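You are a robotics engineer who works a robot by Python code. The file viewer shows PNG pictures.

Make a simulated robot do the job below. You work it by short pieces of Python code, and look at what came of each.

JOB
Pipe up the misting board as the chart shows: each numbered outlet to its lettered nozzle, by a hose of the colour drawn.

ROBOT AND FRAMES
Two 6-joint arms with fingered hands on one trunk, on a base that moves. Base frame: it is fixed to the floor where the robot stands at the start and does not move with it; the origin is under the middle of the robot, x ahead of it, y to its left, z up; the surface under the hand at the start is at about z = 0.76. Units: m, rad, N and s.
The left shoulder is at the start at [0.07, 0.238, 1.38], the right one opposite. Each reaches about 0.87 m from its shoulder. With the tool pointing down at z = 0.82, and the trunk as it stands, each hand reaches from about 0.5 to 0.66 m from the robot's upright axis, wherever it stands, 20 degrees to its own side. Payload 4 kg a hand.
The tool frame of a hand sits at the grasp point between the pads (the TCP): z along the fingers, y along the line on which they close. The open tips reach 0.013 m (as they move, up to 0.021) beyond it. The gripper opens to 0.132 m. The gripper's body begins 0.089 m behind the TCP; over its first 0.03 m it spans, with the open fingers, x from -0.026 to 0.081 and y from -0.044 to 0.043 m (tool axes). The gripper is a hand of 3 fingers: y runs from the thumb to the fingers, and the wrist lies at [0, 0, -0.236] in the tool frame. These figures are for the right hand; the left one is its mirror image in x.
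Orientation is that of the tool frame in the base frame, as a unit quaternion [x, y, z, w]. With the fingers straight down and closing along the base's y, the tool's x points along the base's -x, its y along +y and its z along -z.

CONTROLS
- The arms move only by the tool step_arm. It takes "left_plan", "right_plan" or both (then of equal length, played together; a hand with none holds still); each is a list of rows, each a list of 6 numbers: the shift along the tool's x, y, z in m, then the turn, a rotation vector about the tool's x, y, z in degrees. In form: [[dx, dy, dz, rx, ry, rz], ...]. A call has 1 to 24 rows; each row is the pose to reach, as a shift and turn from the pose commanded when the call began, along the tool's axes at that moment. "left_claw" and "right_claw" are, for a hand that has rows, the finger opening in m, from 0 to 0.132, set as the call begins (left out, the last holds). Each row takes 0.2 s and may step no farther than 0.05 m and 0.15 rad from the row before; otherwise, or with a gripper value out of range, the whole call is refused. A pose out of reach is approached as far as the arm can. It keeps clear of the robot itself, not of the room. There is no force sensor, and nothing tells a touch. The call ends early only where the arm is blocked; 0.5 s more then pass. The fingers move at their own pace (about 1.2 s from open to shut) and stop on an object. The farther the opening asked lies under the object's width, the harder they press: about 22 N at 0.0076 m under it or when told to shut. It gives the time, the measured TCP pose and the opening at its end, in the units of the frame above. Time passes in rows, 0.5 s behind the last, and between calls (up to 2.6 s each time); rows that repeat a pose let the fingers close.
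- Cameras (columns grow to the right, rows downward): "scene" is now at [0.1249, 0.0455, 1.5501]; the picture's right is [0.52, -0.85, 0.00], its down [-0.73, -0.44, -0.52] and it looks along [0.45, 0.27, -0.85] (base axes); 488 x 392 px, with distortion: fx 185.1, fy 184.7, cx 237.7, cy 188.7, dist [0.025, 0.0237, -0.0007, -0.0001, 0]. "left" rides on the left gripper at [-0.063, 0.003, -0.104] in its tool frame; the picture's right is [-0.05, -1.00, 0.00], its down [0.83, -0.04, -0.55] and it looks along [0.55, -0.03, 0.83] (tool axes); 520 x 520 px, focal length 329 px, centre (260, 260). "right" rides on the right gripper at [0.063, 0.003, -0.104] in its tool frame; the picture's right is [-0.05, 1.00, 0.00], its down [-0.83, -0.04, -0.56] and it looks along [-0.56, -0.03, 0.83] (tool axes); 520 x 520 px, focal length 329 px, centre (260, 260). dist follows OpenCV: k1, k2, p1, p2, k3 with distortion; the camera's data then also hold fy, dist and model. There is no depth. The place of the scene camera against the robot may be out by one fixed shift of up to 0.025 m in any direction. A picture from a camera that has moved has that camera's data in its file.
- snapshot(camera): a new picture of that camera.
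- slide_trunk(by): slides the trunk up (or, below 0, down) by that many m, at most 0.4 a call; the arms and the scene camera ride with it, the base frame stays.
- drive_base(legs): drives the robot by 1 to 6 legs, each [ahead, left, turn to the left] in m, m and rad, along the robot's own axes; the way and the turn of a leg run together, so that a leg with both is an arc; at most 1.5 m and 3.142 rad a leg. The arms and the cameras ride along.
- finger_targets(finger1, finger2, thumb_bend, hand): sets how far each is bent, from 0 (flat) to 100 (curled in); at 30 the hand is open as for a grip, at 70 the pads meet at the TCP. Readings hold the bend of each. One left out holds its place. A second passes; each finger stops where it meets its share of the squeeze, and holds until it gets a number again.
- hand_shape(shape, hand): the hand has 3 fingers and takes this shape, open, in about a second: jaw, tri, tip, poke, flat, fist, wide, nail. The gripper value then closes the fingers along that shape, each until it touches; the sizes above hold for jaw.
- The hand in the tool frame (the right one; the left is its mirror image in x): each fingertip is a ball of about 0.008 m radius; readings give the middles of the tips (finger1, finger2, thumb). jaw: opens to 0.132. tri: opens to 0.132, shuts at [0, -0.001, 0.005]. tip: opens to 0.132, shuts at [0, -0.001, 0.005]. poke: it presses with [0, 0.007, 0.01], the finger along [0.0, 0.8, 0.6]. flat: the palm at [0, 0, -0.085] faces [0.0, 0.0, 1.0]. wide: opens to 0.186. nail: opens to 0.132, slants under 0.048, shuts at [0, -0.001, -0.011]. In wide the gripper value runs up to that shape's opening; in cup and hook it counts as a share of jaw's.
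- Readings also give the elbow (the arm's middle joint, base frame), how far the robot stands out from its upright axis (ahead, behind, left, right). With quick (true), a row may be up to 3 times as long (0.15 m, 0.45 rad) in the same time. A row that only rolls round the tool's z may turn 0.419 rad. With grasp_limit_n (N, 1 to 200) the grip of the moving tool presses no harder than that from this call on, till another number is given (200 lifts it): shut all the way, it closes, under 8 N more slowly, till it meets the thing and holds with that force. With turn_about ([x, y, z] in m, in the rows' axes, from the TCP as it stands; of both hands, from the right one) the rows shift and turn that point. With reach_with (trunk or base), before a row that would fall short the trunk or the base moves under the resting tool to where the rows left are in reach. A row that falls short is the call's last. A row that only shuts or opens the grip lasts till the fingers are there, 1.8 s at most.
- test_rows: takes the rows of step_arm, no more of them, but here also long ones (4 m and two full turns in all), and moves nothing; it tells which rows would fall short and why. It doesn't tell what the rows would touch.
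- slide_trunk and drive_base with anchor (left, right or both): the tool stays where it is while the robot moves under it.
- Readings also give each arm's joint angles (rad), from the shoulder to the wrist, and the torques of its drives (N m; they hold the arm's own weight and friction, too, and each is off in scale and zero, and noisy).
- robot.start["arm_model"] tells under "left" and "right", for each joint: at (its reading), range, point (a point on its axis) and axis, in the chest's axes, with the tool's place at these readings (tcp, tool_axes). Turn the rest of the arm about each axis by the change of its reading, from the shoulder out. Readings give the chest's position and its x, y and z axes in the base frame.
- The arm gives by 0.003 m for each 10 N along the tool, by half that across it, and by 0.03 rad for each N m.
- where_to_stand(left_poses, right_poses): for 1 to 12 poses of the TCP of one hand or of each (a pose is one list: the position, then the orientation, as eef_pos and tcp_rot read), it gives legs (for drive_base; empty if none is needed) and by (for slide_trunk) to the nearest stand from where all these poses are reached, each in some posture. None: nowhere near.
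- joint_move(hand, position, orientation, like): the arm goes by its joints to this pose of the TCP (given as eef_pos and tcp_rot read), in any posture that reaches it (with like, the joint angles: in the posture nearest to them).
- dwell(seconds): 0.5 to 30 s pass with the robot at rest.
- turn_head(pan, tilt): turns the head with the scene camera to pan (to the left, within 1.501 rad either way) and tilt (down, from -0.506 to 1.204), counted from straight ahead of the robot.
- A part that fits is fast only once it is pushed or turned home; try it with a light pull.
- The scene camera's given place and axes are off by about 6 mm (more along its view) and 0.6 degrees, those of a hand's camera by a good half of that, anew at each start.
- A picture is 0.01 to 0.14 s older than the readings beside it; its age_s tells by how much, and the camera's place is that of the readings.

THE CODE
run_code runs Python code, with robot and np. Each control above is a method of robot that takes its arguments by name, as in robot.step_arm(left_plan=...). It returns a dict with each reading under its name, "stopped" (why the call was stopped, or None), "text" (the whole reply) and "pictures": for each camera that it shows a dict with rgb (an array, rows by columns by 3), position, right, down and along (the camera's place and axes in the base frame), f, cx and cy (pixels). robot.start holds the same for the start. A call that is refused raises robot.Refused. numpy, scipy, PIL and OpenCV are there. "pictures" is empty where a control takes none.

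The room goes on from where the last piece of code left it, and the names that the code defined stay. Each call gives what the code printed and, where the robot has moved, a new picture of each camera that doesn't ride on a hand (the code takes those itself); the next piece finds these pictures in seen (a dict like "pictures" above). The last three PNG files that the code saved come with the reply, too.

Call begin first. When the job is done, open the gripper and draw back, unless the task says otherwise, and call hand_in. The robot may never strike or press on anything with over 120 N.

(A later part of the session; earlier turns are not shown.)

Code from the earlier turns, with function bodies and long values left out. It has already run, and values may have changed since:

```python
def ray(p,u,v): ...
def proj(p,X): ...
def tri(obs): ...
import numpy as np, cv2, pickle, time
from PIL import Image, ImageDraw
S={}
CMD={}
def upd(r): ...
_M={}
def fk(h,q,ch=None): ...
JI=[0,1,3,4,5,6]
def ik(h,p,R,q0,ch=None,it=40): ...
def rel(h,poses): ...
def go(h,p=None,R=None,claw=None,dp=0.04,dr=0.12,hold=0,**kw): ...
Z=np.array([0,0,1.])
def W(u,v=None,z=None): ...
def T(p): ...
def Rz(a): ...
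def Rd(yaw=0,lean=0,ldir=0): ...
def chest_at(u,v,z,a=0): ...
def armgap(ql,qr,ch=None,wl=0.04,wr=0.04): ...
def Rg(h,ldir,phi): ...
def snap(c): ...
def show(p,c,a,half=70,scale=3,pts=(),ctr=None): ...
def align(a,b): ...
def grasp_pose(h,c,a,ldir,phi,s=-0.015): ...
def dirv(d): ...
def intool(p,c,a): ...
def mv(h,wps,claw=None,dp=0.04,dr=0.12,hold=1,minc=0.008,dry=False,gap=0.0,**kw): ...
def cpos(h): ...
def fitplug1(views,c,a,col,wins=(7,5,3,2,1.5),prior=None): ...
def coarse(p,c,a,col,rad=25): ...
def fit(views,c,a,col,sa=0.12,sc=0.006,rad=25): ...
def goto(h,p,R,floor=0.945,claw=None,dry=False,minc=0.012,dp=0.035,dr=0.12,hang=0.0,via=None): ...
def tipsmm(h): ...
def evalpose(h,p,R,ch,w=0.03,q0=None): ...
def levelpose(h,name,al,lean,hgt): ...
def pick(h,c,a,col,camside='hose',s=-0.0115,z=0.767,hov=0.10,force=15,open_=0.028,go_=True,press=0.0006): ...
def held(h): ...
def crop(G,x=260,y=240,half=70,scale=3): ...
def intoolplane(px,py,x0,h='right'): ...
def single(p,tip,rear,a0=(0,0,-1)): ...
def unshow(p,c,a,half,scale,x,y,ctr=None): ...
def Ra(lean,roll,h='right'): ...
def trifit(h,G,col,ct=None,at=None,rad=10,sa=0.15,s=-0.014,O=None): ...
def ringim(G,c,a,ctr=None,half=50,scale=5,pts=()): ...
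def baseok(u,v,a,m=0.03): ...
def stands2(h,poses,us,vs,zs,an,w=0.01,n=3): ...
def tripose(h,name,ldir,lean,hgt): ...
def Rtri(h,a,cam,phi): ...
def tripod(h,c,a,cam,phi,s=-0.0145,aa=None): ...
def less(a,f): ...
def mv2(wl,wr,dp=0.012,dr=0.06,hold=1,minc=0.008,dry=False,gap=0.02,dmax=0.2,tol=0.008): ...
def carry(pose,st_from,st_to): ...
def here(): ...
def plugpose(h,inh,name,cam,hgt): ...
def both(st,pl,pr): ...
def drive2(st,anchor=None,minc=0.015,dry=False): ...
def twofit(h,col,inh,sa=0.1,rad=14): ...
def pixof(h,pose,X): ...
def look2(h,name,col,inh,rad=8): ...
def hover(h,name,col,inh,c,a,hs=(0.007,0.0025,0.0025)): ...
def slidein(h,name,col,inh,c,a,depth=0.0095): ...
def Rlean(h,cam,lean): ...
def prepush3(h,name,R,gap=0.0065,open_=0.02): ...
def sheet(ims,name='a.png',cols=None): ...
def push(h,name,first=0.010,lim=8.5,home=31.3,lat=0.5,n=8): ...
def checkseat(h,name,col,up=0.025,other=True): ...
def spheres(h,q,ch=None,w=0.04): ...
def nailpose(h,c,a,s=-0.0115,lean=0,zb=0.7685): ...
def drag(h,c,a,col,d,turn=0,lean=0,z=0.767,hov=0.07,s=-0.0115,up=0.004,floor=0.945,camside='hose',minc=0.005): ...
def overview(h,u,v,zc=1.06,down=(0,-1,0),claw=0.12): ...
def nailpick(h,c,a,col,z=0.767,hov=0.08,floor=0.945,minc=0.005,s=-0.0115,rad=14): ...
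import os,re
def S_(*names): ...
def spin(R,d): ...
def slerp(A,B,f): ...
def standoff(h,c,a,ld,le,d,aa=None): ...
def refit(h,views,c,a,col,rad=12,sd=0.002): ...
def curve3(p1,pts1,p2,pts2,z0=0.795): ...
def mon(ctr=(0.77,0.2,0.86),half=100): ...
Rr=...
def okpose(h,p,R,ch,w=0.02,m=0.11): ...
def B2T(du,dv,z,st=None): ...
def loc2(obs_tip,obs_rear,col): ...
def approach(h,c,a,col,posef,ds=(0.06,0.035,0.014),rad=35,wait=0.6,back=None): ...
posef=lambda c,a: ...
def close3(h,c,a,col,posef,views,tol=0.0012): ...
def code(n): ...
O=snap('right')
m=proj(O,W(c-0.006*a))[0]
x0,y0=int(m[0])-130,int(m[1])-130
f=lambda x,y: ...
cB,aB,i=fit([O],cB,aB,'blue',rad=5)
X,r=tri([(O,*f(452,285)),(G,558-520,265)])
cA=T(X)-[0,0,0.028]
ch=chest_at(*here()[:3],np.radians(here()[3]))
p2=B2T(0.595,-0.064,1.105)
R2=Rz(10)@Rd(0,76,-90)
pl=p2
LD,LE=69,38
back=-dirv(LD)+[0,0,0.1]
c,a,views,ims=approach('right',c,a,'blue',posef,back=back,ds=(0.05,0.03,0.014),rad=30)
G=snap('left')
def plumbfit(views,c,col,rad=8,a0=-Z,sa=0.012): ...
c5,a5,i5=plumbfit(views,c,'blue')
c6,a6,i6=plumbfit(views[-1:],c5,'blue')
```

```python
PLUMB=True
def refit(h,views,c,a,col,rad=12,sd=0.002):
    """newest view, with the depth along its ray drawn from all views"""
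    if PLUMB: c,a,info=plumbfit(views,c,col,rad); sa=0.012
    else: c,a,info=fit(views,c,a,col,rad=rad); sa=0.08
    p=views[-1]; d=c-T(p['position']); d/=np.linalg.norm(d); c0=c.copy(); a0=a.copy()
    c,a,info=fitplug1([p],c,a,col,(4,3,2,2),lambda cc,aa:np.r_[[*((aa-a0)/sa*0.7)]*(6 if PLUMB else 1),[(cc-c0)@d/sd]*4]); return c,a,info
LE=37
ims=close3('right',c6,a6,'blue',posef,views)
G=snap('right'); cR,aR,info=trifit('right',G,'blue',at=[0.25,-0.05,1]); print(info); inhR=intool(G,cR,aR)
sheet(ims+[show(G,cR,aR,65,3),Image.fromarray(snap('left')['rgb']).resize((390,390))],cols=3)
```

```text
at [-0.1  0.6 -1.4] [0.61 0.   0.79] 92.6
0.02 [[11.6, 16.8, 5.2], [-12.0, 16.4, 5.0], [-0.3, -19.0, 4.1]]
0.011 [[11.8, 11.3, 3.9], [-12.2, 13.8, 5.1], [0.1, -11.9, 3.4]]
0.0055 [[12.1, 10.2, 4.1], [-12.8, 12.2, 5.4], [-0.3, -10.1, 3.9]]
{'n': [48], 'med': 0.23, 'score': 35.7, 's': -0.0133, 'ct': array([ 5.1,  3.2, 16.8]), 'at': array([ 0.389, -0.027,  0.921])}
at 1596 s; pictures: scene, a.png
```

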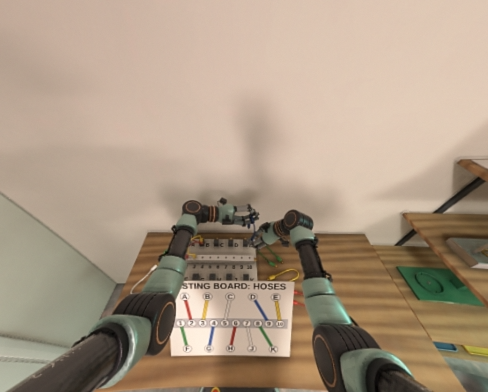

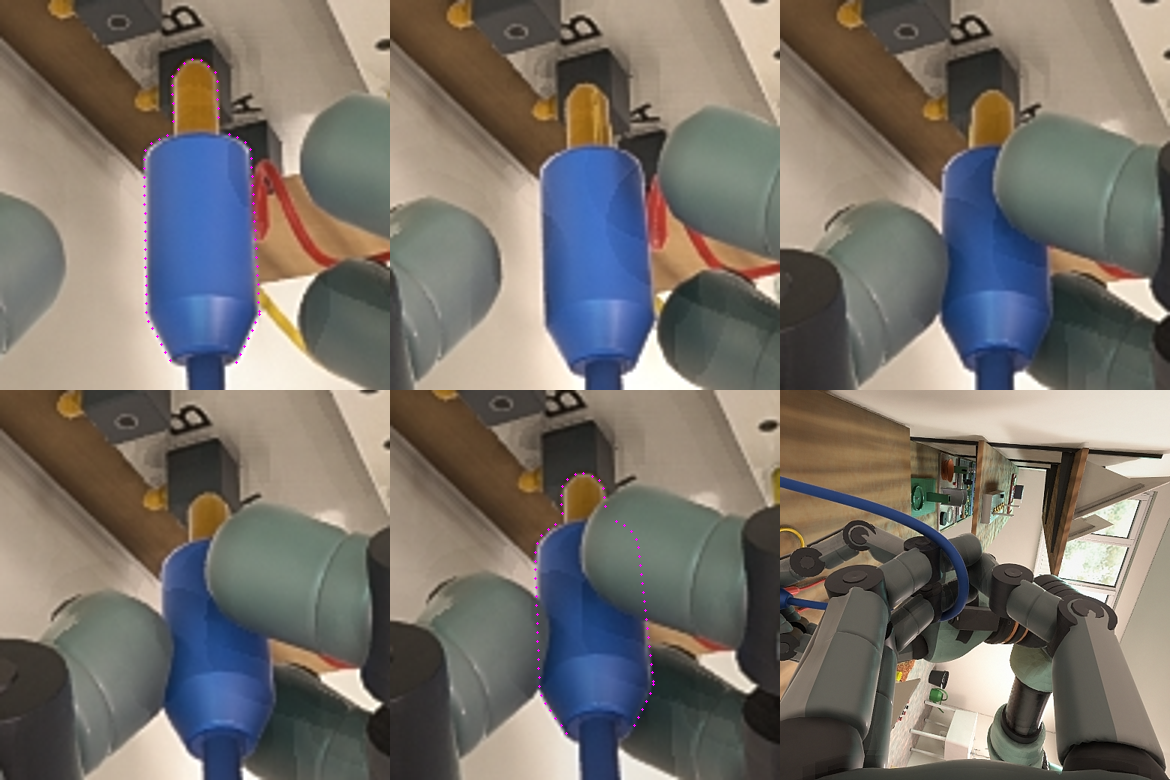

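```python
pr0=cpos('right'); print(cpos('left')-pr0)
prs=[np.array([0.693,0.075,1.04]),np.array([0.69,0.075,1.10]),np.array([0.69,0.075,1.13])]; rl=[(0.03,0.036,0.075),(0.025,0.062,0.02),(0.025,0.066,-0.015)]
wr=[(prs[0],Rg('right',69,42)),(prs[1],Rg('right',69,47)),(prs[2],Rg('right',69,48))]
wl=[(p+d,Rz(10)@Rd(0,l,-90)) for p,d,l in zip(prs,rl,(70,64,62))]
print(mv2(wl,wr,dry=True)); ims=[]
for a_,b_ in zip(wl,wr):
    mv2([a_],[b_],dp=0.008,dr=0.04,hold=1); G=snap('right'); ims.append(Image.fromarray(G['rgb'])); cR,aR,info=trifit('right',G,'blue',*inhR); print(info['score'],info['ct'],info['at'],info['s'])
    if info['score']<12: break
sheet(ims)
```

```text
[ 0.035  -0.0082  0.1185]
left err 0.0000 margin 0.12 clear 0.087 wall q [ 0.41 -0.07  0.    1.33  0.99 -1.48  1.81]
right err 0.0000 margin 0.14 clear 0.104 chart q [ 0.29 -0.04  0.    1.71  0.73 -1.61 -2.59]
gap 0.028 max dist 0.115 rows 14
True
36.7 [ 4.7  3.5 16.6] [ 0.366 -0.002  0.931] -0.013
37.4 [ 4.8  3.4 16.9] [ 0.363 -0.027  0.931] -0.0132
38.2 [ 5.4  3.7 17.2] [0.398 0.018 0.917] -0.0138
at 1603 s; pictures: scene, a.png
```

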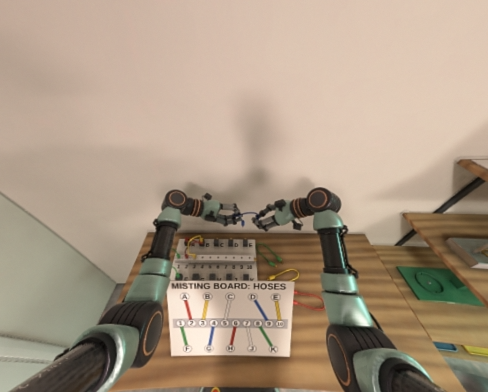

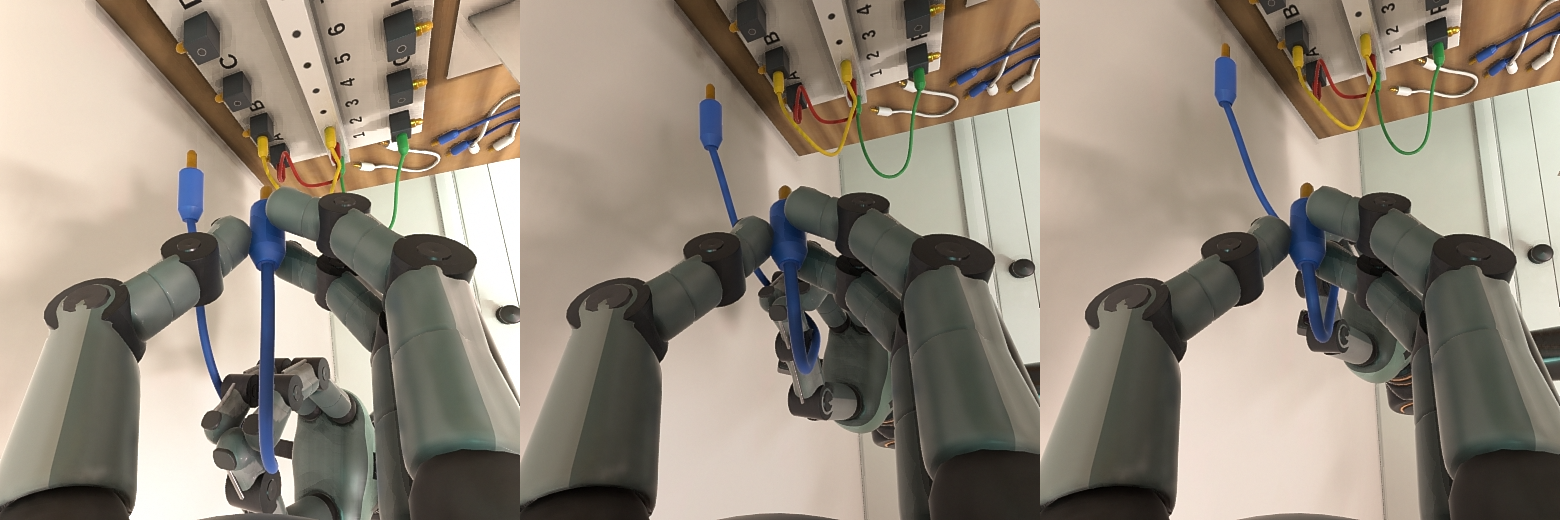

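```python
ims=[]; ims2=[]
for b,dz in ((55,0.008),(35,0.012),(15,0.008)):
    mv('left',[(cpos('left')+[0,0,dz],None)],dp=0.008,hold=0)
    upd(robot.finger_targets(finger1=b,finger2=b,thumb_bend=55,hand='left')); G=snap('right'); ims.append(Image.fromarray(G['rgb'])); ims2.append(Image.fromarray(snap('left')['rgb'])); cR,aR,info=trifit('right',G,'blue',*inhR); print(info['score'],info['ct'],info['at'],info['s'],tipsmm('left'))
    if info['score']<12: break
sheet(ims+ims2,cols=3)
```

```text
33.5 [ 5.7  4.  18. ] [0.393 0.029 0.919] -0.0147 [[-12.9, 31.5, 4.9], [12.8, 32.1, 4.6], [0.0, -33.1, 4.1]]
27.7 [ 5.6  3.9 17.6] [0.398 0.02  0.917] -0.0143 [[-12.3, 63.5, 4.0], [12.3, 63.5, 5.2], [-0.2, -34.3, 3.9]]
34.7 [ 5.6  4.1 17.5] [0.399 0.021 0.917] -0.0142 [[-11.4, 88.9, -1.7], [11.8, 89.2, -1.4], [0.1, -30.9, 3.1]]
at 1611 s; pictures: scene, a.png
```

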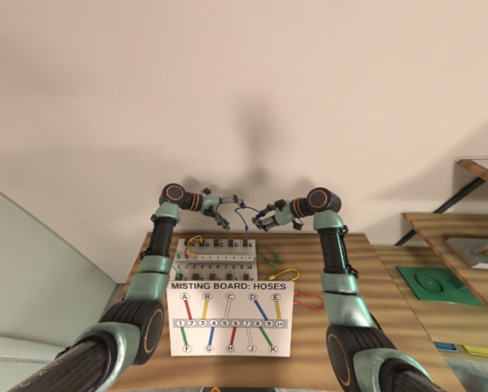

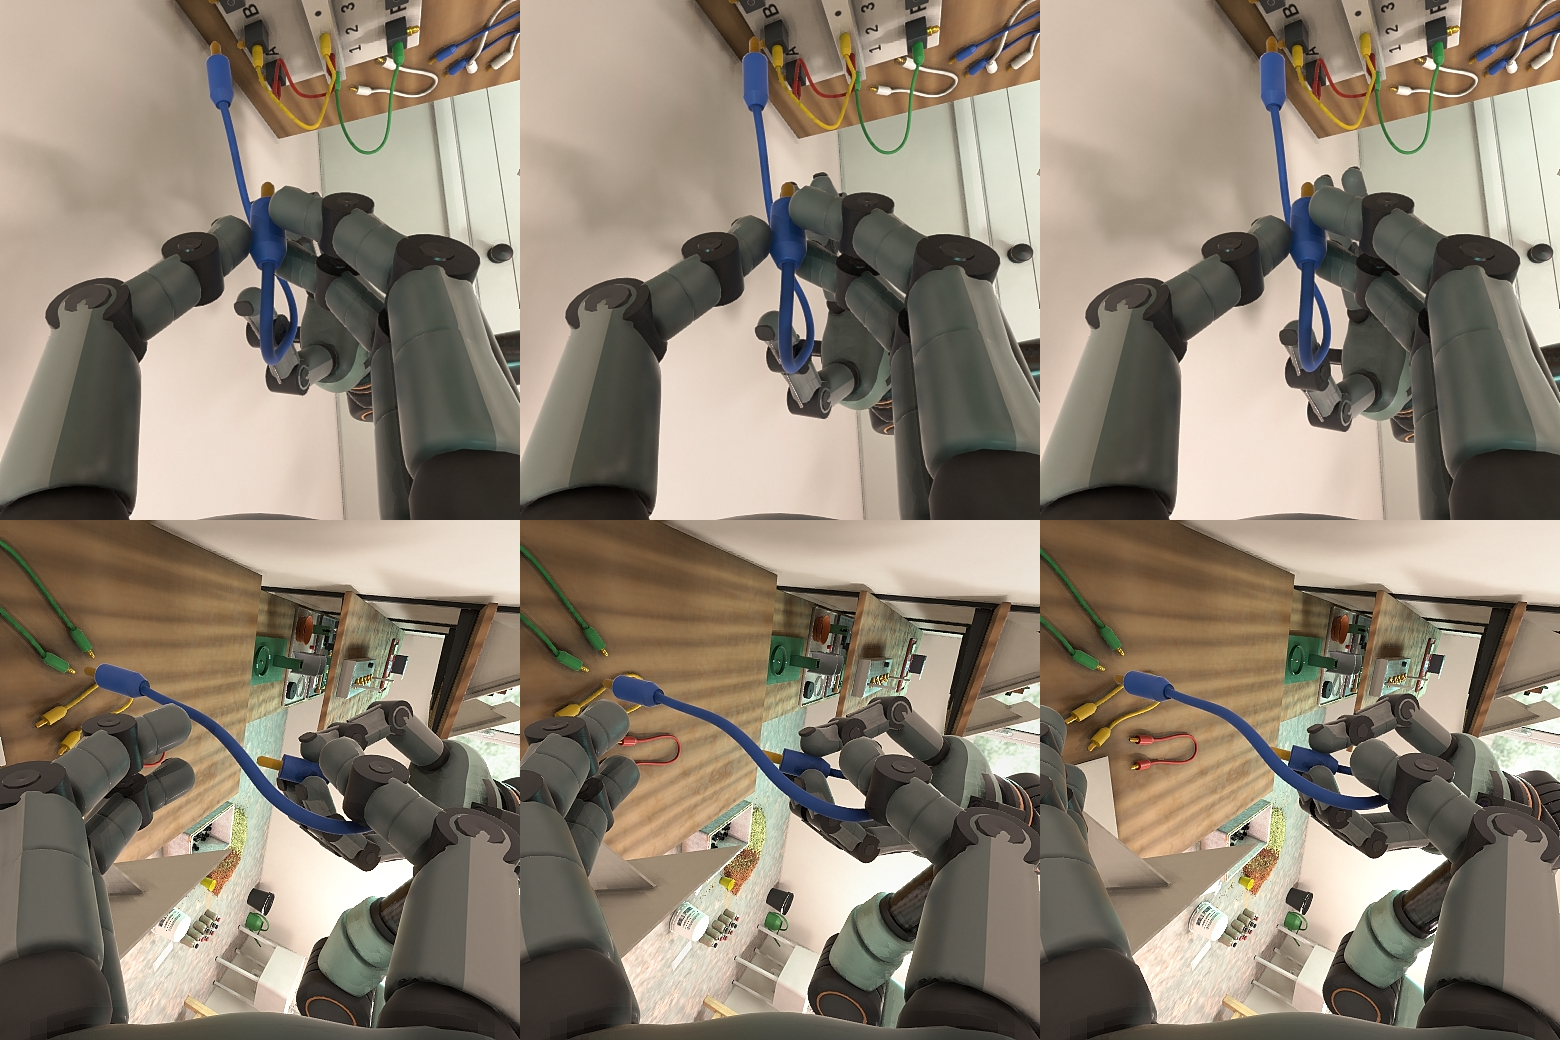

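```python
GL=snap('left'); GR=snap('right')
cB,aB,i=loc2([(GR,231,36),(GL,72,158)],[(GR,234,110),(GL,135,173)],'blue'); pr=cpos('right'); print(cB,aB,i['score'],cB-pr)
ch=chest_at(*here()[:3],np.radians(here()[3]))
for du,dv,z,le in ((0.556,-0.066,1.13,48),(0.56,-0.01,1.15,55),(0.57,0.02,1.16,65),(0.57,-0.03,1.15,50)):
    p2=B2T(du,dv,z); R2=Rg('right',69,le); a_=evalpose('right',p2,R2,ch,0.01); cc=p2+(cB-pr); s=f'{du} {dv} {z} {le} R {None if a_ is None else (round(a_[1],2),round(a_[2],3))}'
    for cam,ph in ((-90,20),(-90,28),(-70,28),(112,-28)):
        b_=evalpose('left',*tripod('left',cc,-Z,cam,ph),ch,0.03); s+=f' | {cam}/{ph} '+('-' if b_ is None or a_ is None else f'{b_[1]:.2f} {b_[2]:.3f} g{armgap(b_[0],a_[0],ch,0.03,0.01):.3f}')
    print(s)
sheet([show(GR,cB,aB,50,4),show(GL,cB,aB,50,4)])
```

```text
[0.7189 0.1112 1.0188] [-0.0041 -0.008  -1.    ] 101.7 [ 0.0289  0.0362 -0.1112]
0.556 -0.066 1.13 48 R (np.float64(0.23), np.float64(0.148)) | -90/20 -0.10 0.101 g0.012 | -90/28 -0.05 0.101 g0.019 | -70/28 -0.10 0.109 g0.020 | 112/-28 -0.10 0.110 g0.023
0.56 -0.01 1.15 55 R (np.float64(0.1), np.float64(0.145)) | -90/20 -0.01 0.097 g0.012 | -90/28 0.05 0.097 g0.019 | -70/28 0.01 0.105 g0.020 | 112/-28 0.01 0.106 g0.023
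0.57 0.02 1.16 65 R (np.float64(0.08), np.float64(0.136)) | -90/20 0.05 0.087 g0.011 | -90/28 0.12 0.087 g0.019 | -70/28 0.08 0.095 g0.019 | 112/-28 0.08 0.096 g0.021
0.57 -0.03 1.15 50 R (np.float64(0.13), np.float64(0.134)) | -90/20 -0.04 0.087 g0.012 | -90/28 0.02 0.087 g0.019 | -70/28 -0.03 0.095 g0.020 | 112/-28 -0.03 0.096 g0.023
at 1611 s; pictures: a.png
```

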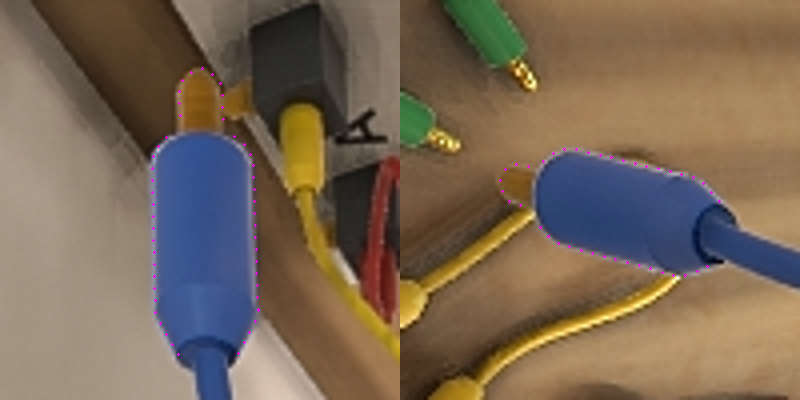

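```python
res=[]; oB=cB-pr
for du in (0.54,0.57):
 for dv in (-0.02,0.0,0.02):
  for z in (1.10,1.14):
   for ldr,ler in ((69,50),(69,58),(60,58)):
    p2=B2T(du,dv,z); R2=Rg('right',ldr,ler); a_=evalpose('right',p2,R2,ch,0.01)
    if a_ is None or a_[1]<0.112: continue
    cc=p2+Rz(ldr-69)@(oB+[0,-0.001*(ler-48),0])
    for ld,le in ((-55,34),(-62,34),(-68,34),(-60,38)):
        b_=evalpose('left',*grasp_pose('left',cc,-Z,ld,le,-0.014),ch,0.03)
        if b_ is None or b_[1]<0.112 or b_[2]<0.02: continue
        res.append((du,dv,z,ldr,ler,ld,le,round(float(a_[1]),2),round(float(b_[1]),2),round(float(armgap(b_[0],a_[0],ch,0.03,0.01)),3)))
res.sort(key=lambda r:(r[6],-r[-1])); print(len(res))
for r in res[:14]+res[-5:]: print(r)
```

```text
0
at 1611 s; pictures: none, as the robot has not moved
```

```python
dvs=np.arange(-0.08,0.12,0.01)
for z in (1.08,1.14):
  for du in (0.52,0.56,0.60):
    s=f'z {z} du {du}: R max '
    for ld,le in ((69,50),(69,58),(69,66),(75,66)):
        ok=[d for d in dvs if okpose('right',B2T(du,d,z),Rg('right',ld,le),ch,0.01)]; s+=f' {ld}/{le}:'+(f'{max(ok):.2f}' if ok else '-')
    s+=' | L min '
    for ld,le in ((-55,34),(-68,34),(-68,40),(-112,34)):
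        ok=[d for d in dvs if okpose('left',*grasp_pose('left',B2T(du+0.029,d,z-0.111),-Z,ld,le,-0.014),ch)]; s+=f' {ld}/{le}:'+(f'{min(ok):.2f}' if ok else '-')
    print(s)
```

```text
z 1.08 du 0.52: R max  69/50:-0.03 69/58:-0.01 69/66:0.01 75/66:- | L min  -55/34:0.08 -68/34:0.06 -68/40:0.04 -112/34:0.03
z 1.08 du 0.56: R max  69/50:-0.02 69/58:-0.00 69/66:- 75/66:- | L min  -55/34:0.07 -68/34:0.05 -68/40:0.03 -112/34:-
z 1.08 du 0.6: R max  69/50:-0.01 69/58:0.01 69/66:- 75/66:- | L min  -55/34:0.06 -68/34:0.04 -68/40:0.02 -112/34:-
z 1.14 du 0.52: R max  69/50:-0.04 69/58:-0.02 69/66:-0.00 75/66:0.01 | L min  -55/34:0.08 -68/34:0.06 -68/40:0.05 -112/34:0.09
z 1.14 du 0.56: R max  69/50:-0.03 69/58:-0.01 69/66:0.01 75/66:0.02 | L min  -55/34:0.08 -68/34:0.06 -68/40:0.04 -112/34:0.03
z 1.14 du 0.6: R max  69/50:-0.02 69/58:-0.00 69/66:0.02 75/66:0.03 | L min  -55/34:0.07 -68/34:0.05 -68/40:0.03 -112/34:-
at 1611 s; pictures: none, as the robot has not moved
```

```python
mv('left',[(cpos('left')+[0,0.07,-0.01],None)],dp=0.02,hold=0); go('left',claw=0.03,hold=0,grasp_limit_n=20)
mv('left',[(np.array([0.745,0.275,1.04]),Rg('left',-68,40))],dp=0.02,dr=0.1,hold=0)
pr=B2T(0.595,0.02,1.125); Rr=Rg('right',74,65); print(mv('right',[(pr,Rr)],dry=True))
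ims=[]
for f in (0.5,1.0):
    mv('right',[(cpos('right')+(pr-cpos('right'))*f,slerp(CMD['right'][1],Rr,f))],dp=0.008,dr=0.04,hold=3); ims.append(Image.fromarray(snap('left')['rgb']))
upd(robot.dwell(seconds=0.8)); GL=snap('left'); GR=snap('right'); sheet(ims[:1]+[Image.fromarray(GL['rgb']),Image.fromarray(GR['rgb'])]); print(trifit('right',GR,'blue',*inhR)[2])
```

```text
left err 0.1517 margin 0.00 clear 0.066 wall armgap 0.092 q [ 0.44  0.09  0.    1.27  0.74 -1.45  3.  ]
Traceback (most recent call last):
  File "code322", line 2, in <module>
    mv('left',[(np.array([0.745,0.275,1.04]),Rg('left',-68,40))],dp=0.02,dr=0.1,hold=0)
    ~~^^^^^^^^^^^^^^^^^^^^^^^^^^^^^^^^^^^^^^^^^^^^^^^^^^^^^^^^^^^^^^^^^^^^^^^^^^^^^^^^^
Stop: plan refused
at 1614 s; pictures: scene
```

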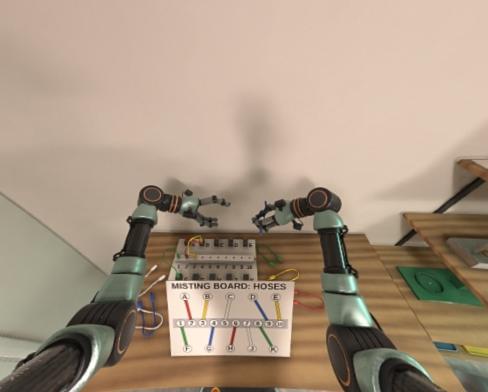

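```python
GL=snap('left'); GR=snap('right'); P=snap('scene'); m=proj(P,W(0.70,0.08,1.1))[0].astype(int)
sheet([Image.fromarray(GL['rgb']),Image.fromarray(GR['rgb']),crop(P,m[0],m[1],43,6)]); print(trifit('right',GR,'blue',*inhR)[2])
```

```text
{'n': [48], 'med': 0.23, 'score': 38.1, 's': -0.0138, 'ct': array([ 5.4,  4.3, 17.2]), 'at': array([0.392, 0.041, 0.919])}
at 1616 s; pictures: a.png
```

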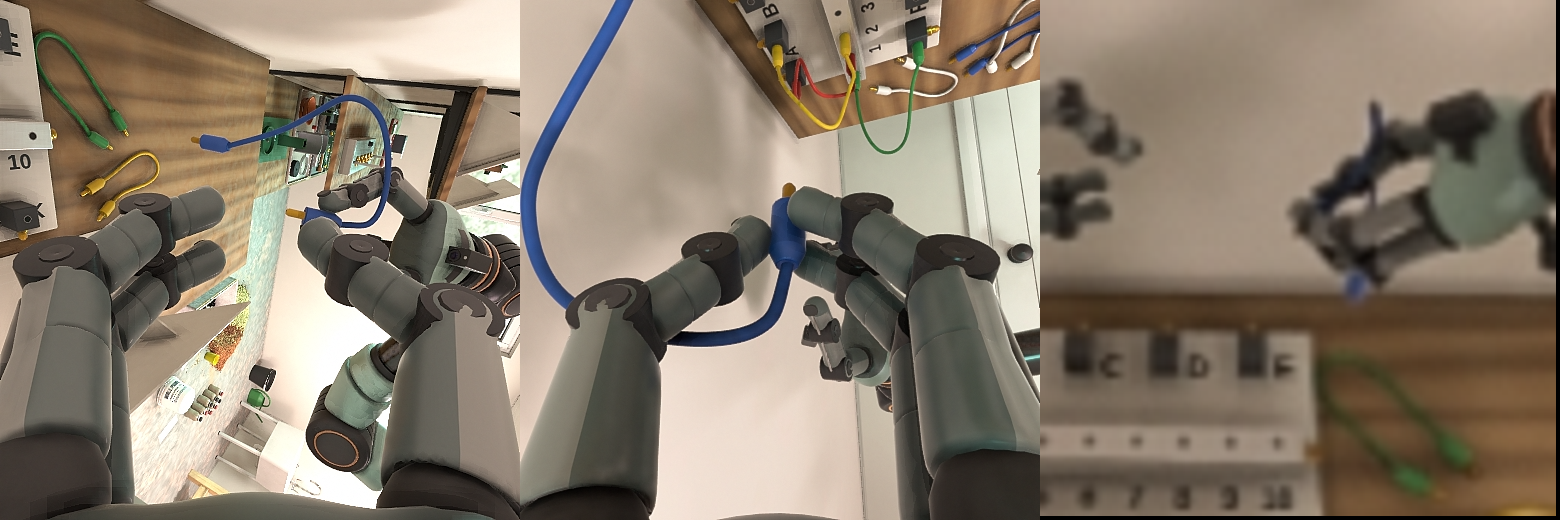

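```python
cB,aB=single(GL,(191,139),(234,143)); cB,aB,i=plumbfit([GL],cB,'blue'); pr=cpos('right'); print(cB,cB-pr,i['score'])
X,r=tri([(GL,213,141),(P,m[0]-43+(1357-1040)/6,m[1]-43+288/6)]); print(T(X)-pr,r)
st=(0.02,0.144,1.485,0); ch2=chest_at(*st[:3],0); dvs=np.arange(-0.08,0.14,0.01)
for z in (1.06,1.13):
  for du in (0.60,0.64,0.68,0.72):
    s=f'z {z} du {du}: R max '
    for ld,le in ((69,48),(76,48),(110,40),(110,48)):
        ok=[d for d in dvs if okpose('right',B2T(du,d,z,st),Rg('right',ld,le),ch2,0.01)]; s+=f' {ld}/{le}:'+(f'{max(ok):.2f}' if ok else '-')
    s+=' | L min '
    for ld,le in ((-68,34),(-72,38),(-72,44)):
        ok=[d for d in dvs if okpose('left',*grasp_pose('left',B2T(du,d,z-0.111,st),-Z,ld,le,-0.014),ch2)]; s+=f' {ld}/{le}:'+(f'{min(ok):.2f}' if ok else '-')
    print(s)
print(robot.start['arm_model']['right'])
```

```text
[0.7255 0.0453 0.99  ] [ 0.0355 -0.0297 -0.14  ] 32.8
[ 0.0437 -0.0391 -0.1267] [array([ 7.8, -7. ]), array([-1. ,  2.1])]
z 1.06 du 0.6: R max  69/48:-0.02 76/48:-0.01 110/40:-0.02 110/48:- | L min  -68/34:0.04 -72/38:- -72/44:-
z 1.06 du 0.64: R max  69/48:-0.01 76/48:- 110/40:- 110/48:- | L min  -68/34:0.03 -72/38:- -72/44:-
z 1.06 du 0.68: R max  69/48:-0.00 76/48:- 110/40:- 110/48:- | L min  -68/34:- -72/38:- -72/44:-
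z 1.06 du 0.72: R max  69/48:- 76/48:- 110/40:- 110/48:- | L min  -68/34:- -72/38:- -72/44:-
z 1.13 du 0.6: R max  69/48:-0.02 76/48:-0.01 110/40:- 110/48:-0.08 | L min  -68/34:0.05 -72/38:0.03 -72/44:0.01
z 1.13 du 0.64: R max  69/48:-0.02 76/48:-0.00 110/40:- 110/48:- | L min  -68/34:0.04 -72/38:0.02 -72/44:-0.00
z 1.13 du 0.68: R max  69/48:-0.00 76/48:0.01 110/40:- 110/48:- | L min  -68/34:0.03 -72/38:- -72/44:-
z 1.13 du 0.72: R max  69/48:0.01 76/48:- 110/40:- 110/48:- | L min  -68/34:- -72/38:- -72/44:-
{'at': [0.074, 0.0, 0.0, 1.83801, 0.0, -1.91114, -1.5708], 'range': [[-1.15192, 2.96706], [-0.40143, 2.56563], [0.0, 0.0], [0.03491, 2.51327], [-2.86234, 2.86234], [-2.00713, 2.00713], [-3.00197, 3.00197]], 'point': [[0.0676, -0.1692, 0.0004], [0.0676, -0.239, 0.0003], [0.0749, -0.239, -0.0956], [0.1217, -0.2387, -0.317], [0.2268, -0.2388, -0.3113], [0.4288, -0.2388, -0.2392], [0.429, -0.2388, -0.2942]], 'axis': [[0.0, -1.0, -0.001], [-0.9971, 0.0001, -0.0756], [0.0, 0.0, 0.0], [0.0, -1.0, -0.001], [0.9418, -0.0003, 0.3362], [0.0, -1.0, -0.0009], [0.0026, 0.0009, -1.0]], 'slides': [False, False, False, False, False, False, False], 'tcp': [0.4295, -0.2386, -0.4755], 'tool_axes': [[-1.0, 0.0001, -0.0026], [0.0001, 1.0, 0.0009], [0.0026, 0.0009, -1.0]]}
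at 1616 s; pictures: none, as the robot has not moved
```

```python
S_('margin','rel','play')
def trows(h,poses):
    r=robot.test_rows(**{h+'_plan':rel(h,[(W(p),R) for p,R in poses])}); return r['text']
Rr=Rg('right',72,48)
poses=[(B2T(0.60,d,1.13),Rr) for d in np.arange(-0.03,0.1,0.015)]
for p,R in poses: print(p.round(3), ik('right',W(p),R,np.array(S['right_joint angles']))[0].round(2))
mv('left',[(cpos('left')+[0,0.06,0],None)],dp=0.03,hold=0)
print(trows('right',poses))
```

```text
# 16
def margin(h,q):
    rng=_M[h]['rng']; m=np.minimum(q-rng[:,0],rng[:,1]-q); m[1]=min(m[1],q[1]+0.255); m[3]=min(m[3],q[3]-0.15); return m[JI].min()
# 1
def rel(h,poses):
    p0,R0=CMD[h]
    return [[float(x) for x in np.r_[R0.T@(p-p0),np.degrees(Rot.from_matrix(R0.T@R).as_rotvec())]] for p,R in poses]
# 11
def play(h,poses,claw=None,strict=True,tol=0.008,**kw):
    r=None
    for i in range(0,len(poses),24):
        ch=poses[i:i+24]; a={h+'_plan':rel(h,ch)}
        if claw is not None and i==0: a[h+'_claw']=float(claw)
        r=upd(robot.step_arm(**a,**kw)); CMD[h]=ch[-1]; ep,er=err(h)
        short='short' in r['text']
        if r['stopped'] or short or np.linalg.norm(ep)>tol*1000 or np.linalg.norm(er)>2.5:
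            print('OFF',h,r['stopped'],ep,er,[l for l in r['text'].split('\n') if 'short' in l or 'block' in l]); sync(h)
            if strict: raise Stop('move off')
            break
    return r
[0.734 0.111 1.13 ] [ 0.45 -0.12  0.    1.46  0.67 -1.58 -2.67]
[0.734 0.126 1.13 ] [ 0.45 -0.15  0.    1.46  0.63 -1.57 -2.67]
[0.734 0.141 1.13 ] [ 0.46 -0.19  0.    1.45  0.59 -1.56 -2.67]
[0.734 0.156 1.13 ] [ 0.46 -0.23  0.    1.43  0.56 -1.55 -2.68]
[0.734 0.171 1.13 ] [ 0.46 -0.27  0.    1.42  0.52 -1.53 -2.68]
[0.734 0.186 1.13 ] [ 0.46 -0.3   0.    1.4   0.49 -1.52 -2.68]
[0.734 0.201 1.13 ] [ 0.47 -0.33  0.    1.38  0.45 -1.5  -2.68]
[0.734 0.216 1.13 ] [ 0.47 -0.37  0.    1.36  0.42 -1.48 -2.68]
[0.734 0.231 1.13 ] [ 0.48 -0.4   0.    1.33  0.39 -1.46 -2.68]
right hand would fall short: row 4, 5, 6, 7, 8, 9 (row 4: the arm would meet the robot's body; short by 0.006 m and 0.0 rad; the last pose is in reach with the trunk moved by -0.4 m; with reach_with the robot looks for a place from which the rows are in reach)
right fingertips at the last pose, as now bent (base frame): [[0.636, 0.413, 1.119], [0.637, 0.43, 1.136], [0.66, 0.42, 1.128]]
at 1618 s; pictures: scene
```

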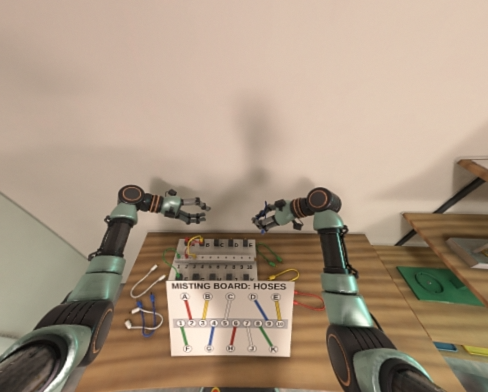

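```python
h='left'; lim={}
for q1 in (0.0,0.2,0.4,0.55,0.7,0.85,1.0,1.15,1.3):
    q2s=np.arange(-0.14,-0.40,-0.02); poses=[]
    for q2 in np.r_[0.1,q2s]:
        q=np.array([q1,q2,0,min(1.5,max(0.5,2.0-q1*1.4)),0.3,-1.0,1.5]); p,R,_=fk(h,q); poses.append((T(p),R))
    t=trows(h,poses); mm=re.search(r'row (\d+)',t); k=int(mm.group(1)) if 'fall short' in t and mm else None
    print(q1,None if k is None else round(q2s[k-2],2),t.split('\n')[0][-170:][:120])
```

```text
0.0 -0.2  the left; it does with the tool turned by [-0.401, -0.244, -0.209] rad about the base axes; with reach_with the robot l
0.2 -0.18 ; short by 0.007 m and 0.017 rad; the last pose is in reach with the trunk moved by -0.55 m; with reach_with the robot l
0.4 -0.2 y; short by 0.006 m and 0.017 rad; the last pose is in reach with the trunk moved by -0.4 m; with reach_with the robot l
0.55 -0.24 ody; short by 0.003 m and 0.0 rad; the last pose is in reach with the trunk moved by -0.4 m; with reach_with the robot l
0.7 -0.3 ; short by 0.015 m and 0.017 rad; the last pose is in reach with the trunk moved by -0.35 m; with reach_with the robot l
0.85 -0.34 y; short by 0.017 m and 0.017 rad; the last pose is in reach with the trunk moved by -0.3 m; with reach_with the robot l
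1.0 -0.36 ; short by 0.009 m and 0.017 rad; the last pose is in reach with the trunk moved by -0.25 m; with reach_with the robot l
1.15 -0.38 ody; short by 0.004 m and 0.0 rad; the last pose is in reach with the trunk moved by -0.1 m; with reach_with the robot l
1.3 None every row is in reach
at 1618 s; pictures: scene
```

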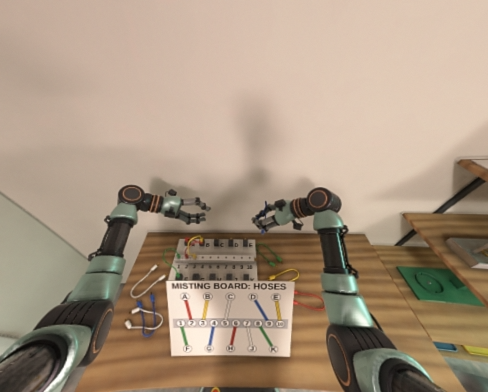

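```python
src28='''
def margin(h,q):
    rng=_M[h]['rng']; m=np.minimum(q-rng[:,0],rng[:,1]-q); lim=np.interp(q[0],[0.3,0.4,0.55,0.7,0.85,1.0],[-0.152,-0.17,-0.21,-0.25,-0.285,-0.30])
    m[1]=min(m[1],q[1]-lim+0.105); m[3]=min(m[3],q[3]-0.15); return m[JI].min()
'''
open('lib28.py','w').write(src28); exec(src28)
st=(0.04,0.144,1.485,0); ch2=chest_at(*st[:3],0); dvs=np.arange(-0.12,0.14,0.01)
for z in (1.13,1.19,1.25):
  for du in (0.60,0.63,0.66,0.69):
    s=f'z {z} du {du}: R max '
    for ld,le in ((69,38),(69,48),(76,55)):
        ok=[d for d in dvs if okpose('right',B2T(du,d,z,st),Rg('right',ld,le),ch2,0.01)]; s+=f' {ld}/{le}:'+(f'{max(ok):.2f}' if ok else '-')
    s+=' | L min '
    for ld,le in ((-60,28),(-68,28),(-68,34)):
        ok=[d for d in dvs if okpose('left',*grasp_pose('left',B2T(du+0.03,d,z-0.133,st),-Z,ld,le,-0.014),ch2)]; s+=f' {ld}/{le}:'+(f'{min(ok):.2f}' if ok else '-')
    print(s)
```

```text
z 1.13 du 0.6: R max  69/38:-0.03 69/48:-0.01 76/55:0.02 | L min  -60/28:0.04 -68/28:0.01 -68/34:-0.00
z 1.13 du 0.63: R max  69/38:-0.01 69/48:0.01 76/55:0.05 | L min  -60/28:-0.00 -68/28:-0.04 -68/34:-0.06
z 1.13 du 0.66: R max  69/38:0.02 69/48:0.04 76/55:0.09 | L min  -60/28:0.01 -68/28:- -68/34:-
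z 1.13 du 0.69: R max  69/38:0.06 69/48:0.08 76/55:- | L min  -60/28:- -68/28:- -68/34:-
z 1.19 du 0.6: R max  69/38:-0.03 69/48:-0.01 76/55:0.02 | L min  -60/28:0.05 -68/28:0.03 -68/34:0.01
z 1.19 du 0.63: R max  69/38:-0.01 69/48:0.01 76/55:0.04 | L min  -60/28:0.02 -68/28:-0.01 -68/34:-0.02
z 1.19 du 0.66: R max  69/38:0.02 69/48:0.03 76/55:0.07 | L min  -60/28:-0.03 -68/28:-0.03 -68/34:-0.06
z 1.19 du 0.69: R max  69/38:0.05 69/48:0.07 76/55:0.11 | L min  -60/28:0.04 -68/28:- -68/34:-
z 1.25 du 0.6: R max  69/38:- 69/48:-0.01 76/55:0.02 | L min  -60/28:0.05 -68/28:0.03 -68/34:0.02
z 1.25 du 0.63: R max  69/38:-0.01 69/48:0.01 76/55:0.05 | L min  -60/28:0.02 -68/28:-0.00 -68/34:-0.01
z 1.25 du 0.66: R max  69/38:0.02 69/48:0.03 76/55:0.07 | L min  -60/28:-0.01 -68/28:-0.03 -68/34:-0.05
z 1.25 du 0.69: R max  69/38:0.04 69/48:0.06 76/55:0.10 | L min  -60/28:-0.03 -68/28:0.02 -68/34:-0.02
at 1618 s; pictures: none, as the robot has not moved
```

```python
drive2((0.06,0.16,1.485,0)); print(cpos('right'),cpos('left'))
pr=B2T(0.645,-0.045,1.15); Rr=Rg('right',69,32); print(mv('right',[(pr,Rr)],dry=True)); mv('right',[(pr,Rr)],dp=0.01,dr=0.04,hold=3); upd(robot.dwell(seconds=1))
GL=snap('left'); GR=snap('right'); P=snap('scene'); m=proj(P,W(pr))[0].astype(int)
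sheet([Image.fromarray(GL['rgb']),Image.fromarray(GR['rgb']),crop(P,m[0],m[1],43,6)]); print(trifit('right',GR,'blue',*inhR)[2])
```

```text
at [0.062 0.159 1.483 0.   ]
[0.617  0.0918 1.1311] [0.6417 0.2882 1.1336]
right err 0.0000 margin 0.19 clear 0.127 wall armgap 0.138 q [ 0.72 -0.17  0.    1.2   0.37 -1.66 -2.6 ]
True
{'n': [50], 'med': 0.2, 'score': 41.1, 's': -0.014, 'ct': array([ 5.4,  4.5, 17.3]), 'at': array([0.387, 0.051, 0.921])}
at 1625 s; pictures: scene, a.png
```

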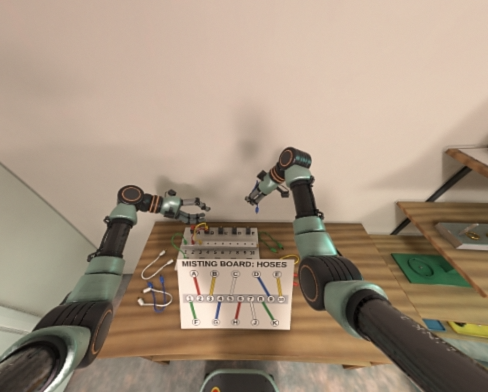

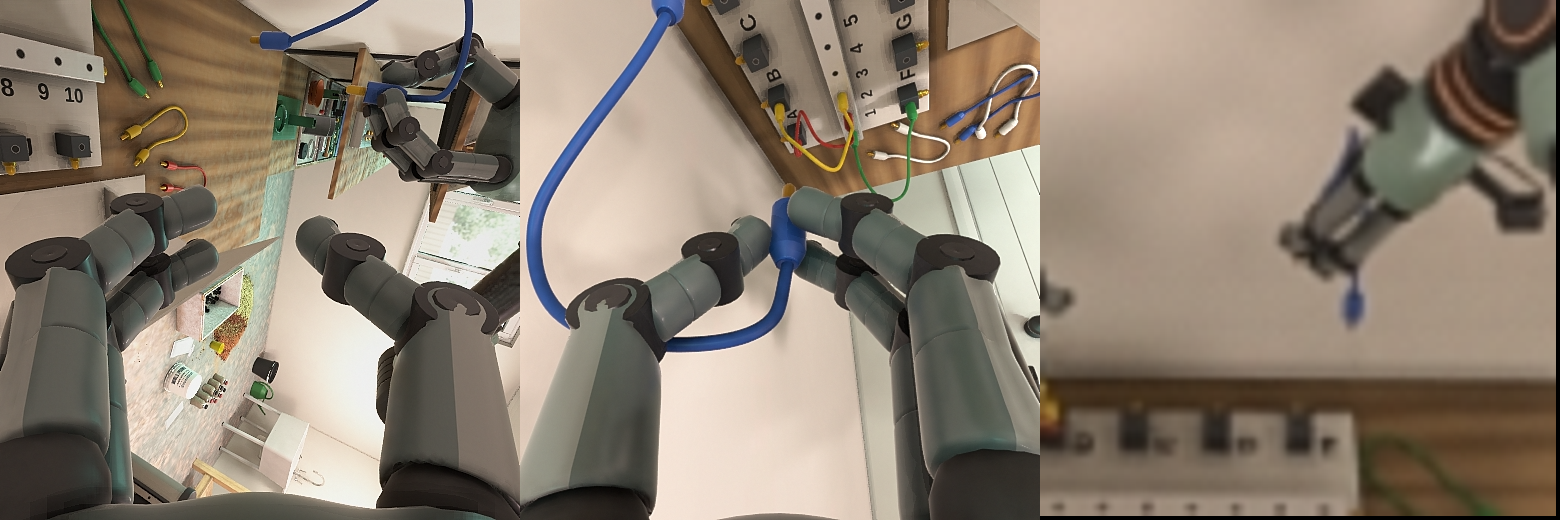

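```python
inhR=(np.array([0.0054,0.004,0.0172]),np.array([0.388,0.03,0.921]))
def Rplug(h,inh,cam,tl=0,td=90):
    """camera toward cam, the held plug's rear tilted by tl toward direction td"""
    R0=Rg(h,cam+180,0); R0=align(R0@inh[1],-Z)@R0; a=-(np.sin(np.radians(tl))*dirv(td)+np.cos(np.radians(tl))*Z)
    return align(-Z,W(a))@R0
ims=[]
for p,tl in ((B2T(0.68,-0.10,1.09),12),(B2T(0.70,-0.135,1.07),26)):
    R=Rplug('right',inhR,-111,tl,125)
    if not mv('right',[(p,R)],dry=True): break
    mv('right',[(p,R)],dp=0.01,dr=0.04,hold=3); upd(robot.dwell(seconds=0.8))
    GR=snap('right'); P=snap('scene'); m=proj(P,W(p))[0].astype(int); ims+=[Image.fromarray(GR['rgb']),crop(P,m[0],m[1],43,6)]
sheet(ims,cols=2)
```

```text
right err 0.0000 margin 0.17 clear 0.097 wall armgap 0.152 q [ 0.73 -0.19  0.    1.06  0.02 -1.49 -2.7 ]
right err 0.0000 margin 0.14 clear 0.085 wall armgap 0.196 q [ 0.68 -0.21  0.    1.06 -0.21 -1.32 -2.75]
at 1633 s; pictures: scene, a.png
```

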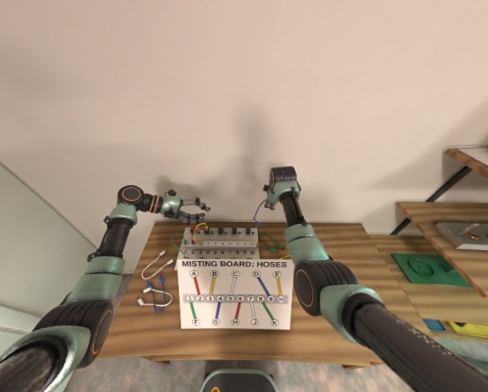

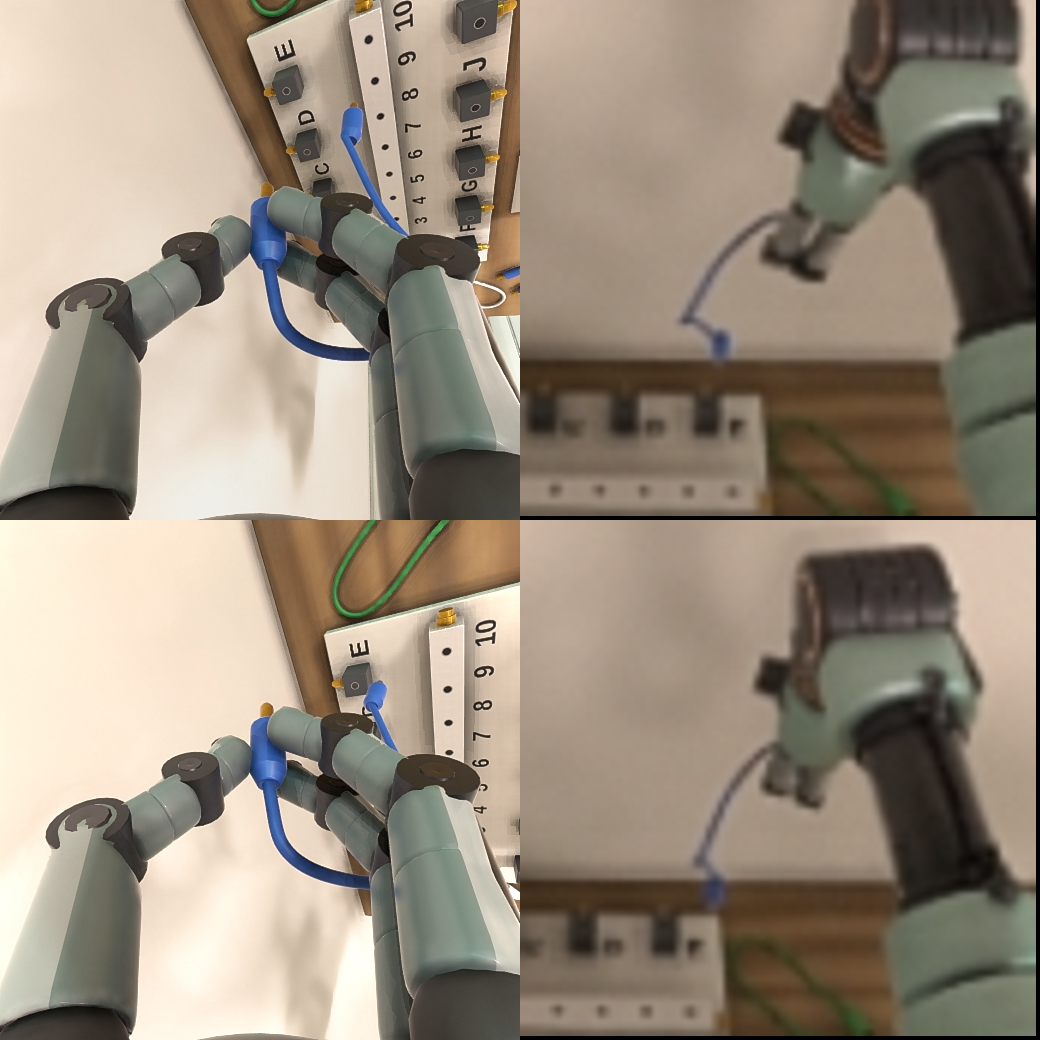

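```python
pr=B2T(0.655,-0.075,1.10); Rr=Rplug('right',inhR,-111,9,65)
print(mv('right',[(pr,Rr)],dry=True)); mv('right',[(pr,Rr)],dp=0.01,dr=0.04,hold=1)
goto('left',np.array([0.70,0.245,1.02]),Rg('left',-62,36),claw=0.03); go('left',hold=2); upd(robot.dwell(seconds=0.8))
GL=snap('left'); GR=snap('right'); P=snap('scene'); m=proj(P,W(pr))[0].astype(int)
sheet([Image.fromarray(GL['rgb']),Image.fromarray(GR['rgb']),crop(P,m[0],m[1],43,6)]); print(trifit('right',GR,'blue',*inhR)[2],m)
```

```text
right err 0.0000 margin 0.14 clear 0.091 wall armgap 0.155 q [ 0.82 -0.22  0.    0.95  0.05 -1.64 -2.62]
True
{'n': [47], 'med': 0.25, 'score': 37.4, 's': -0.0151, 'ct': array([ 4.7,  3.6, 18.9]), 'at': array([0.316, 0.001, 0.949])} [254 208]
at 1648 s; pictures: scene, a.png
```

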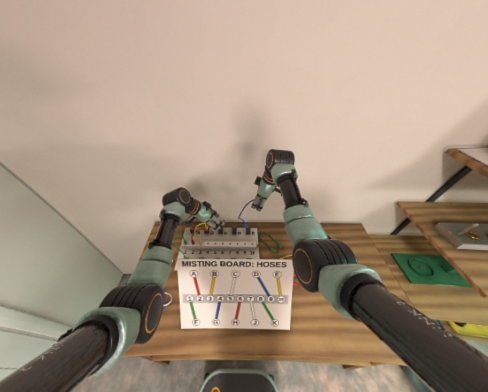

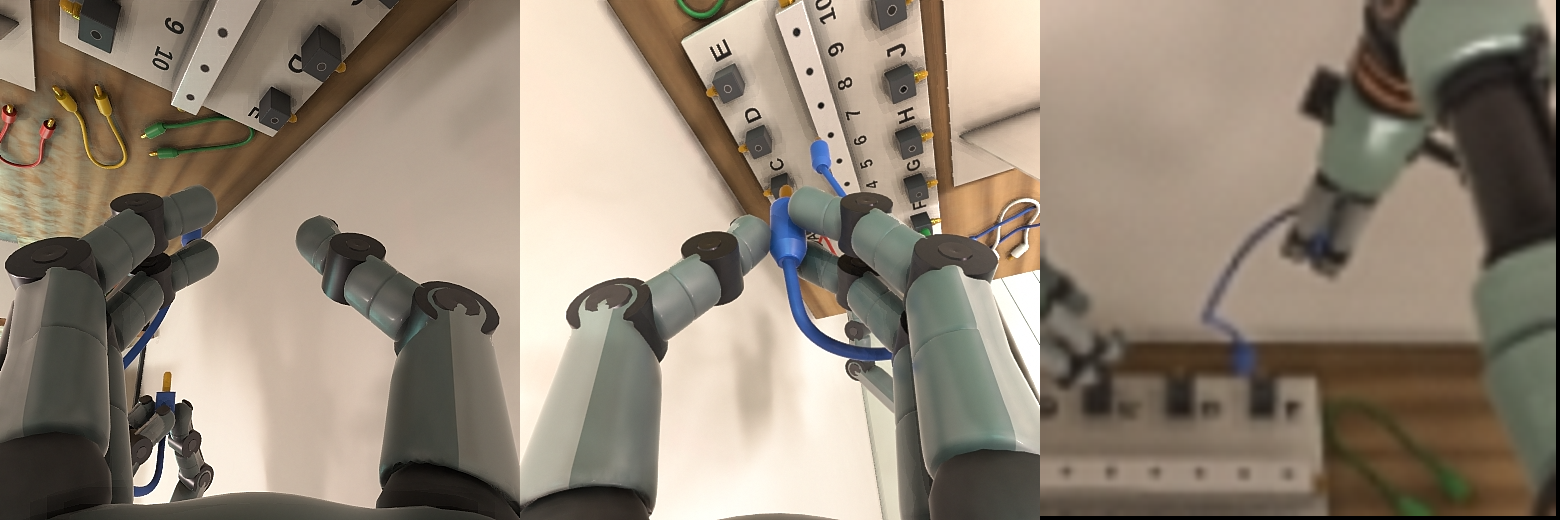

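```python
X,r=tri([(GR,300,156),(GL,192,240)]); print(T(X)-pr,r)
cB,aB,i=plumbfit([GR],T(X)-[0,0,0.012],'blue'); print(cB-pr,i['score'],proj(GL,W(cB+[0,0,0.012])))
# bulge: along the scene ray, where does it meet the hose in the left picture
o,d=ray(P,238.8,218.3)
for z in (1.02,1.04,1.06,1.08,1.10):
    Xk=o+d*(z-o[2])/d[2]; print(z,(T(Xk)-pr).round(3),proj(GL,Xk).round(),proj(GR,Xk).round())
ch=chest_at(*here()[:3],np.radians(here()[3]))
for dv in (0,0.01):
  for ld,le in ((-55,30),(-68,30),(-75,32),(-75,38)):
    print(dv,ld,le,end=' '); both(tuple(np.round(here(),3).tolist()),grasp_pose('left',cB+[0,dv,0],-Z,ld,le,-0.014),(pr+[0,dv,0],Rr))
```

```text
[-0.0098  0.0449 -0.1257] [array([-2.2,  1.6]), array([-2.4, -0.9])]
[-0.0099  0.0526 -0.1524] 28.5 [[194.8284 217.1045]]
1.02 [ 0.013  0.066 -0.08 ] [[227. 299.]] [[280. 231.]]
1.04 [-0.002  0.066 -0.06 ] [[203. 327.]] [[305. 246.]]
1.06 [-0.017  0.066 -0.04 ] [[175. 359.]] [[334. 263.]]
1.08 [-0.033  0.067 -0.02 ] [[143. 396.]] [[369. 284.]]
1.1 [-0.048  0.067  0.   ] [[105. 440.]] [[412. 310.]]
0 -55 30 (0.063, 0.159, 1.484, 0.0) True L ([0.67, -0.28, 0.0, 0.68, 0.19, -1.01, -2.47], 0.07, 0.103, 'chart') R ([0.83, -0.21, 0.0, 0.94, 0.06, -1.64, -2.62], 0.17, 0.112, 'wall') gap 0.055 d 0.146
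0 -68 30 (0.063, 0.159, 1.484, 0.0) True L ([0.86, -0.24, 0.0, 0.35, 0.35, -0.97, -2.76], 0.15, 0.123, 'chart') R ([0.83, -0.21, 0.0, 0.94, 0.06, -1.64, -2.62], 0.17, 0.112, 'wall') gap 0.058 d 0.146
0 -75 32 (0.063, 0.159, 1.484, 0.0) True L None R ([0.83, -0.21, 0.0, 0.94, 0.06, -1.64, -2.62], 0.17, 0.112, 'wall') gap None d 0.146
0 -75 38 (0.063, 0.159, 1.484, 0.0) True L None R ([0.83, -0.21, 0.0, 0.94, 0.06, -1.64, -2.62], 0.17, 0.112, 'wall') gap None d 0.146
0.01 -55 30 (0.063, 0.159, 1.484, 0.0) True L ([0.65, -0.26, 0.0, 0.71, 0.21, -1.03, -2.48], 0.08, 0.103, 'chart') R ([0.83, -0.23, 0.0, 0.92, 0.04, -1.63, -2.61], 0.16, 0.112, 'wall') gap 0.055 d 0.146
0.01 -68 30 (0.063, 0.159, 1.484, 0.0) True L ([0.82, -0.22, 0.0, 0.42, 0.35, -1.01, -2.77], 0.16, 0.123, 'chart') R ([0.83, -0.23, 0.0, 0.92, 0.04, -1.63, -2.61], 0.16, 0.112, 'wall') gap 0.058 d 0.146
0.01 -75 32 (0.063, 0.159, 1.484, 0.0) True L None R ([0.83, -0.23, 0.0, 0.92, 0.04, -1.63, -2.61], 0.16, 0.112, 'wall') gap None d 0.146
0.01 -75 38 (0.063, 0.159, 1.484, 0.0) True L None R ([0.83, -0.23, 0.0, 0.92, 0.04, -1.63, -2.61], 0.16, 0.112, 'wall') gap None d 0.146
at 1648 s; pictures: none, as the robot has not moved
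```

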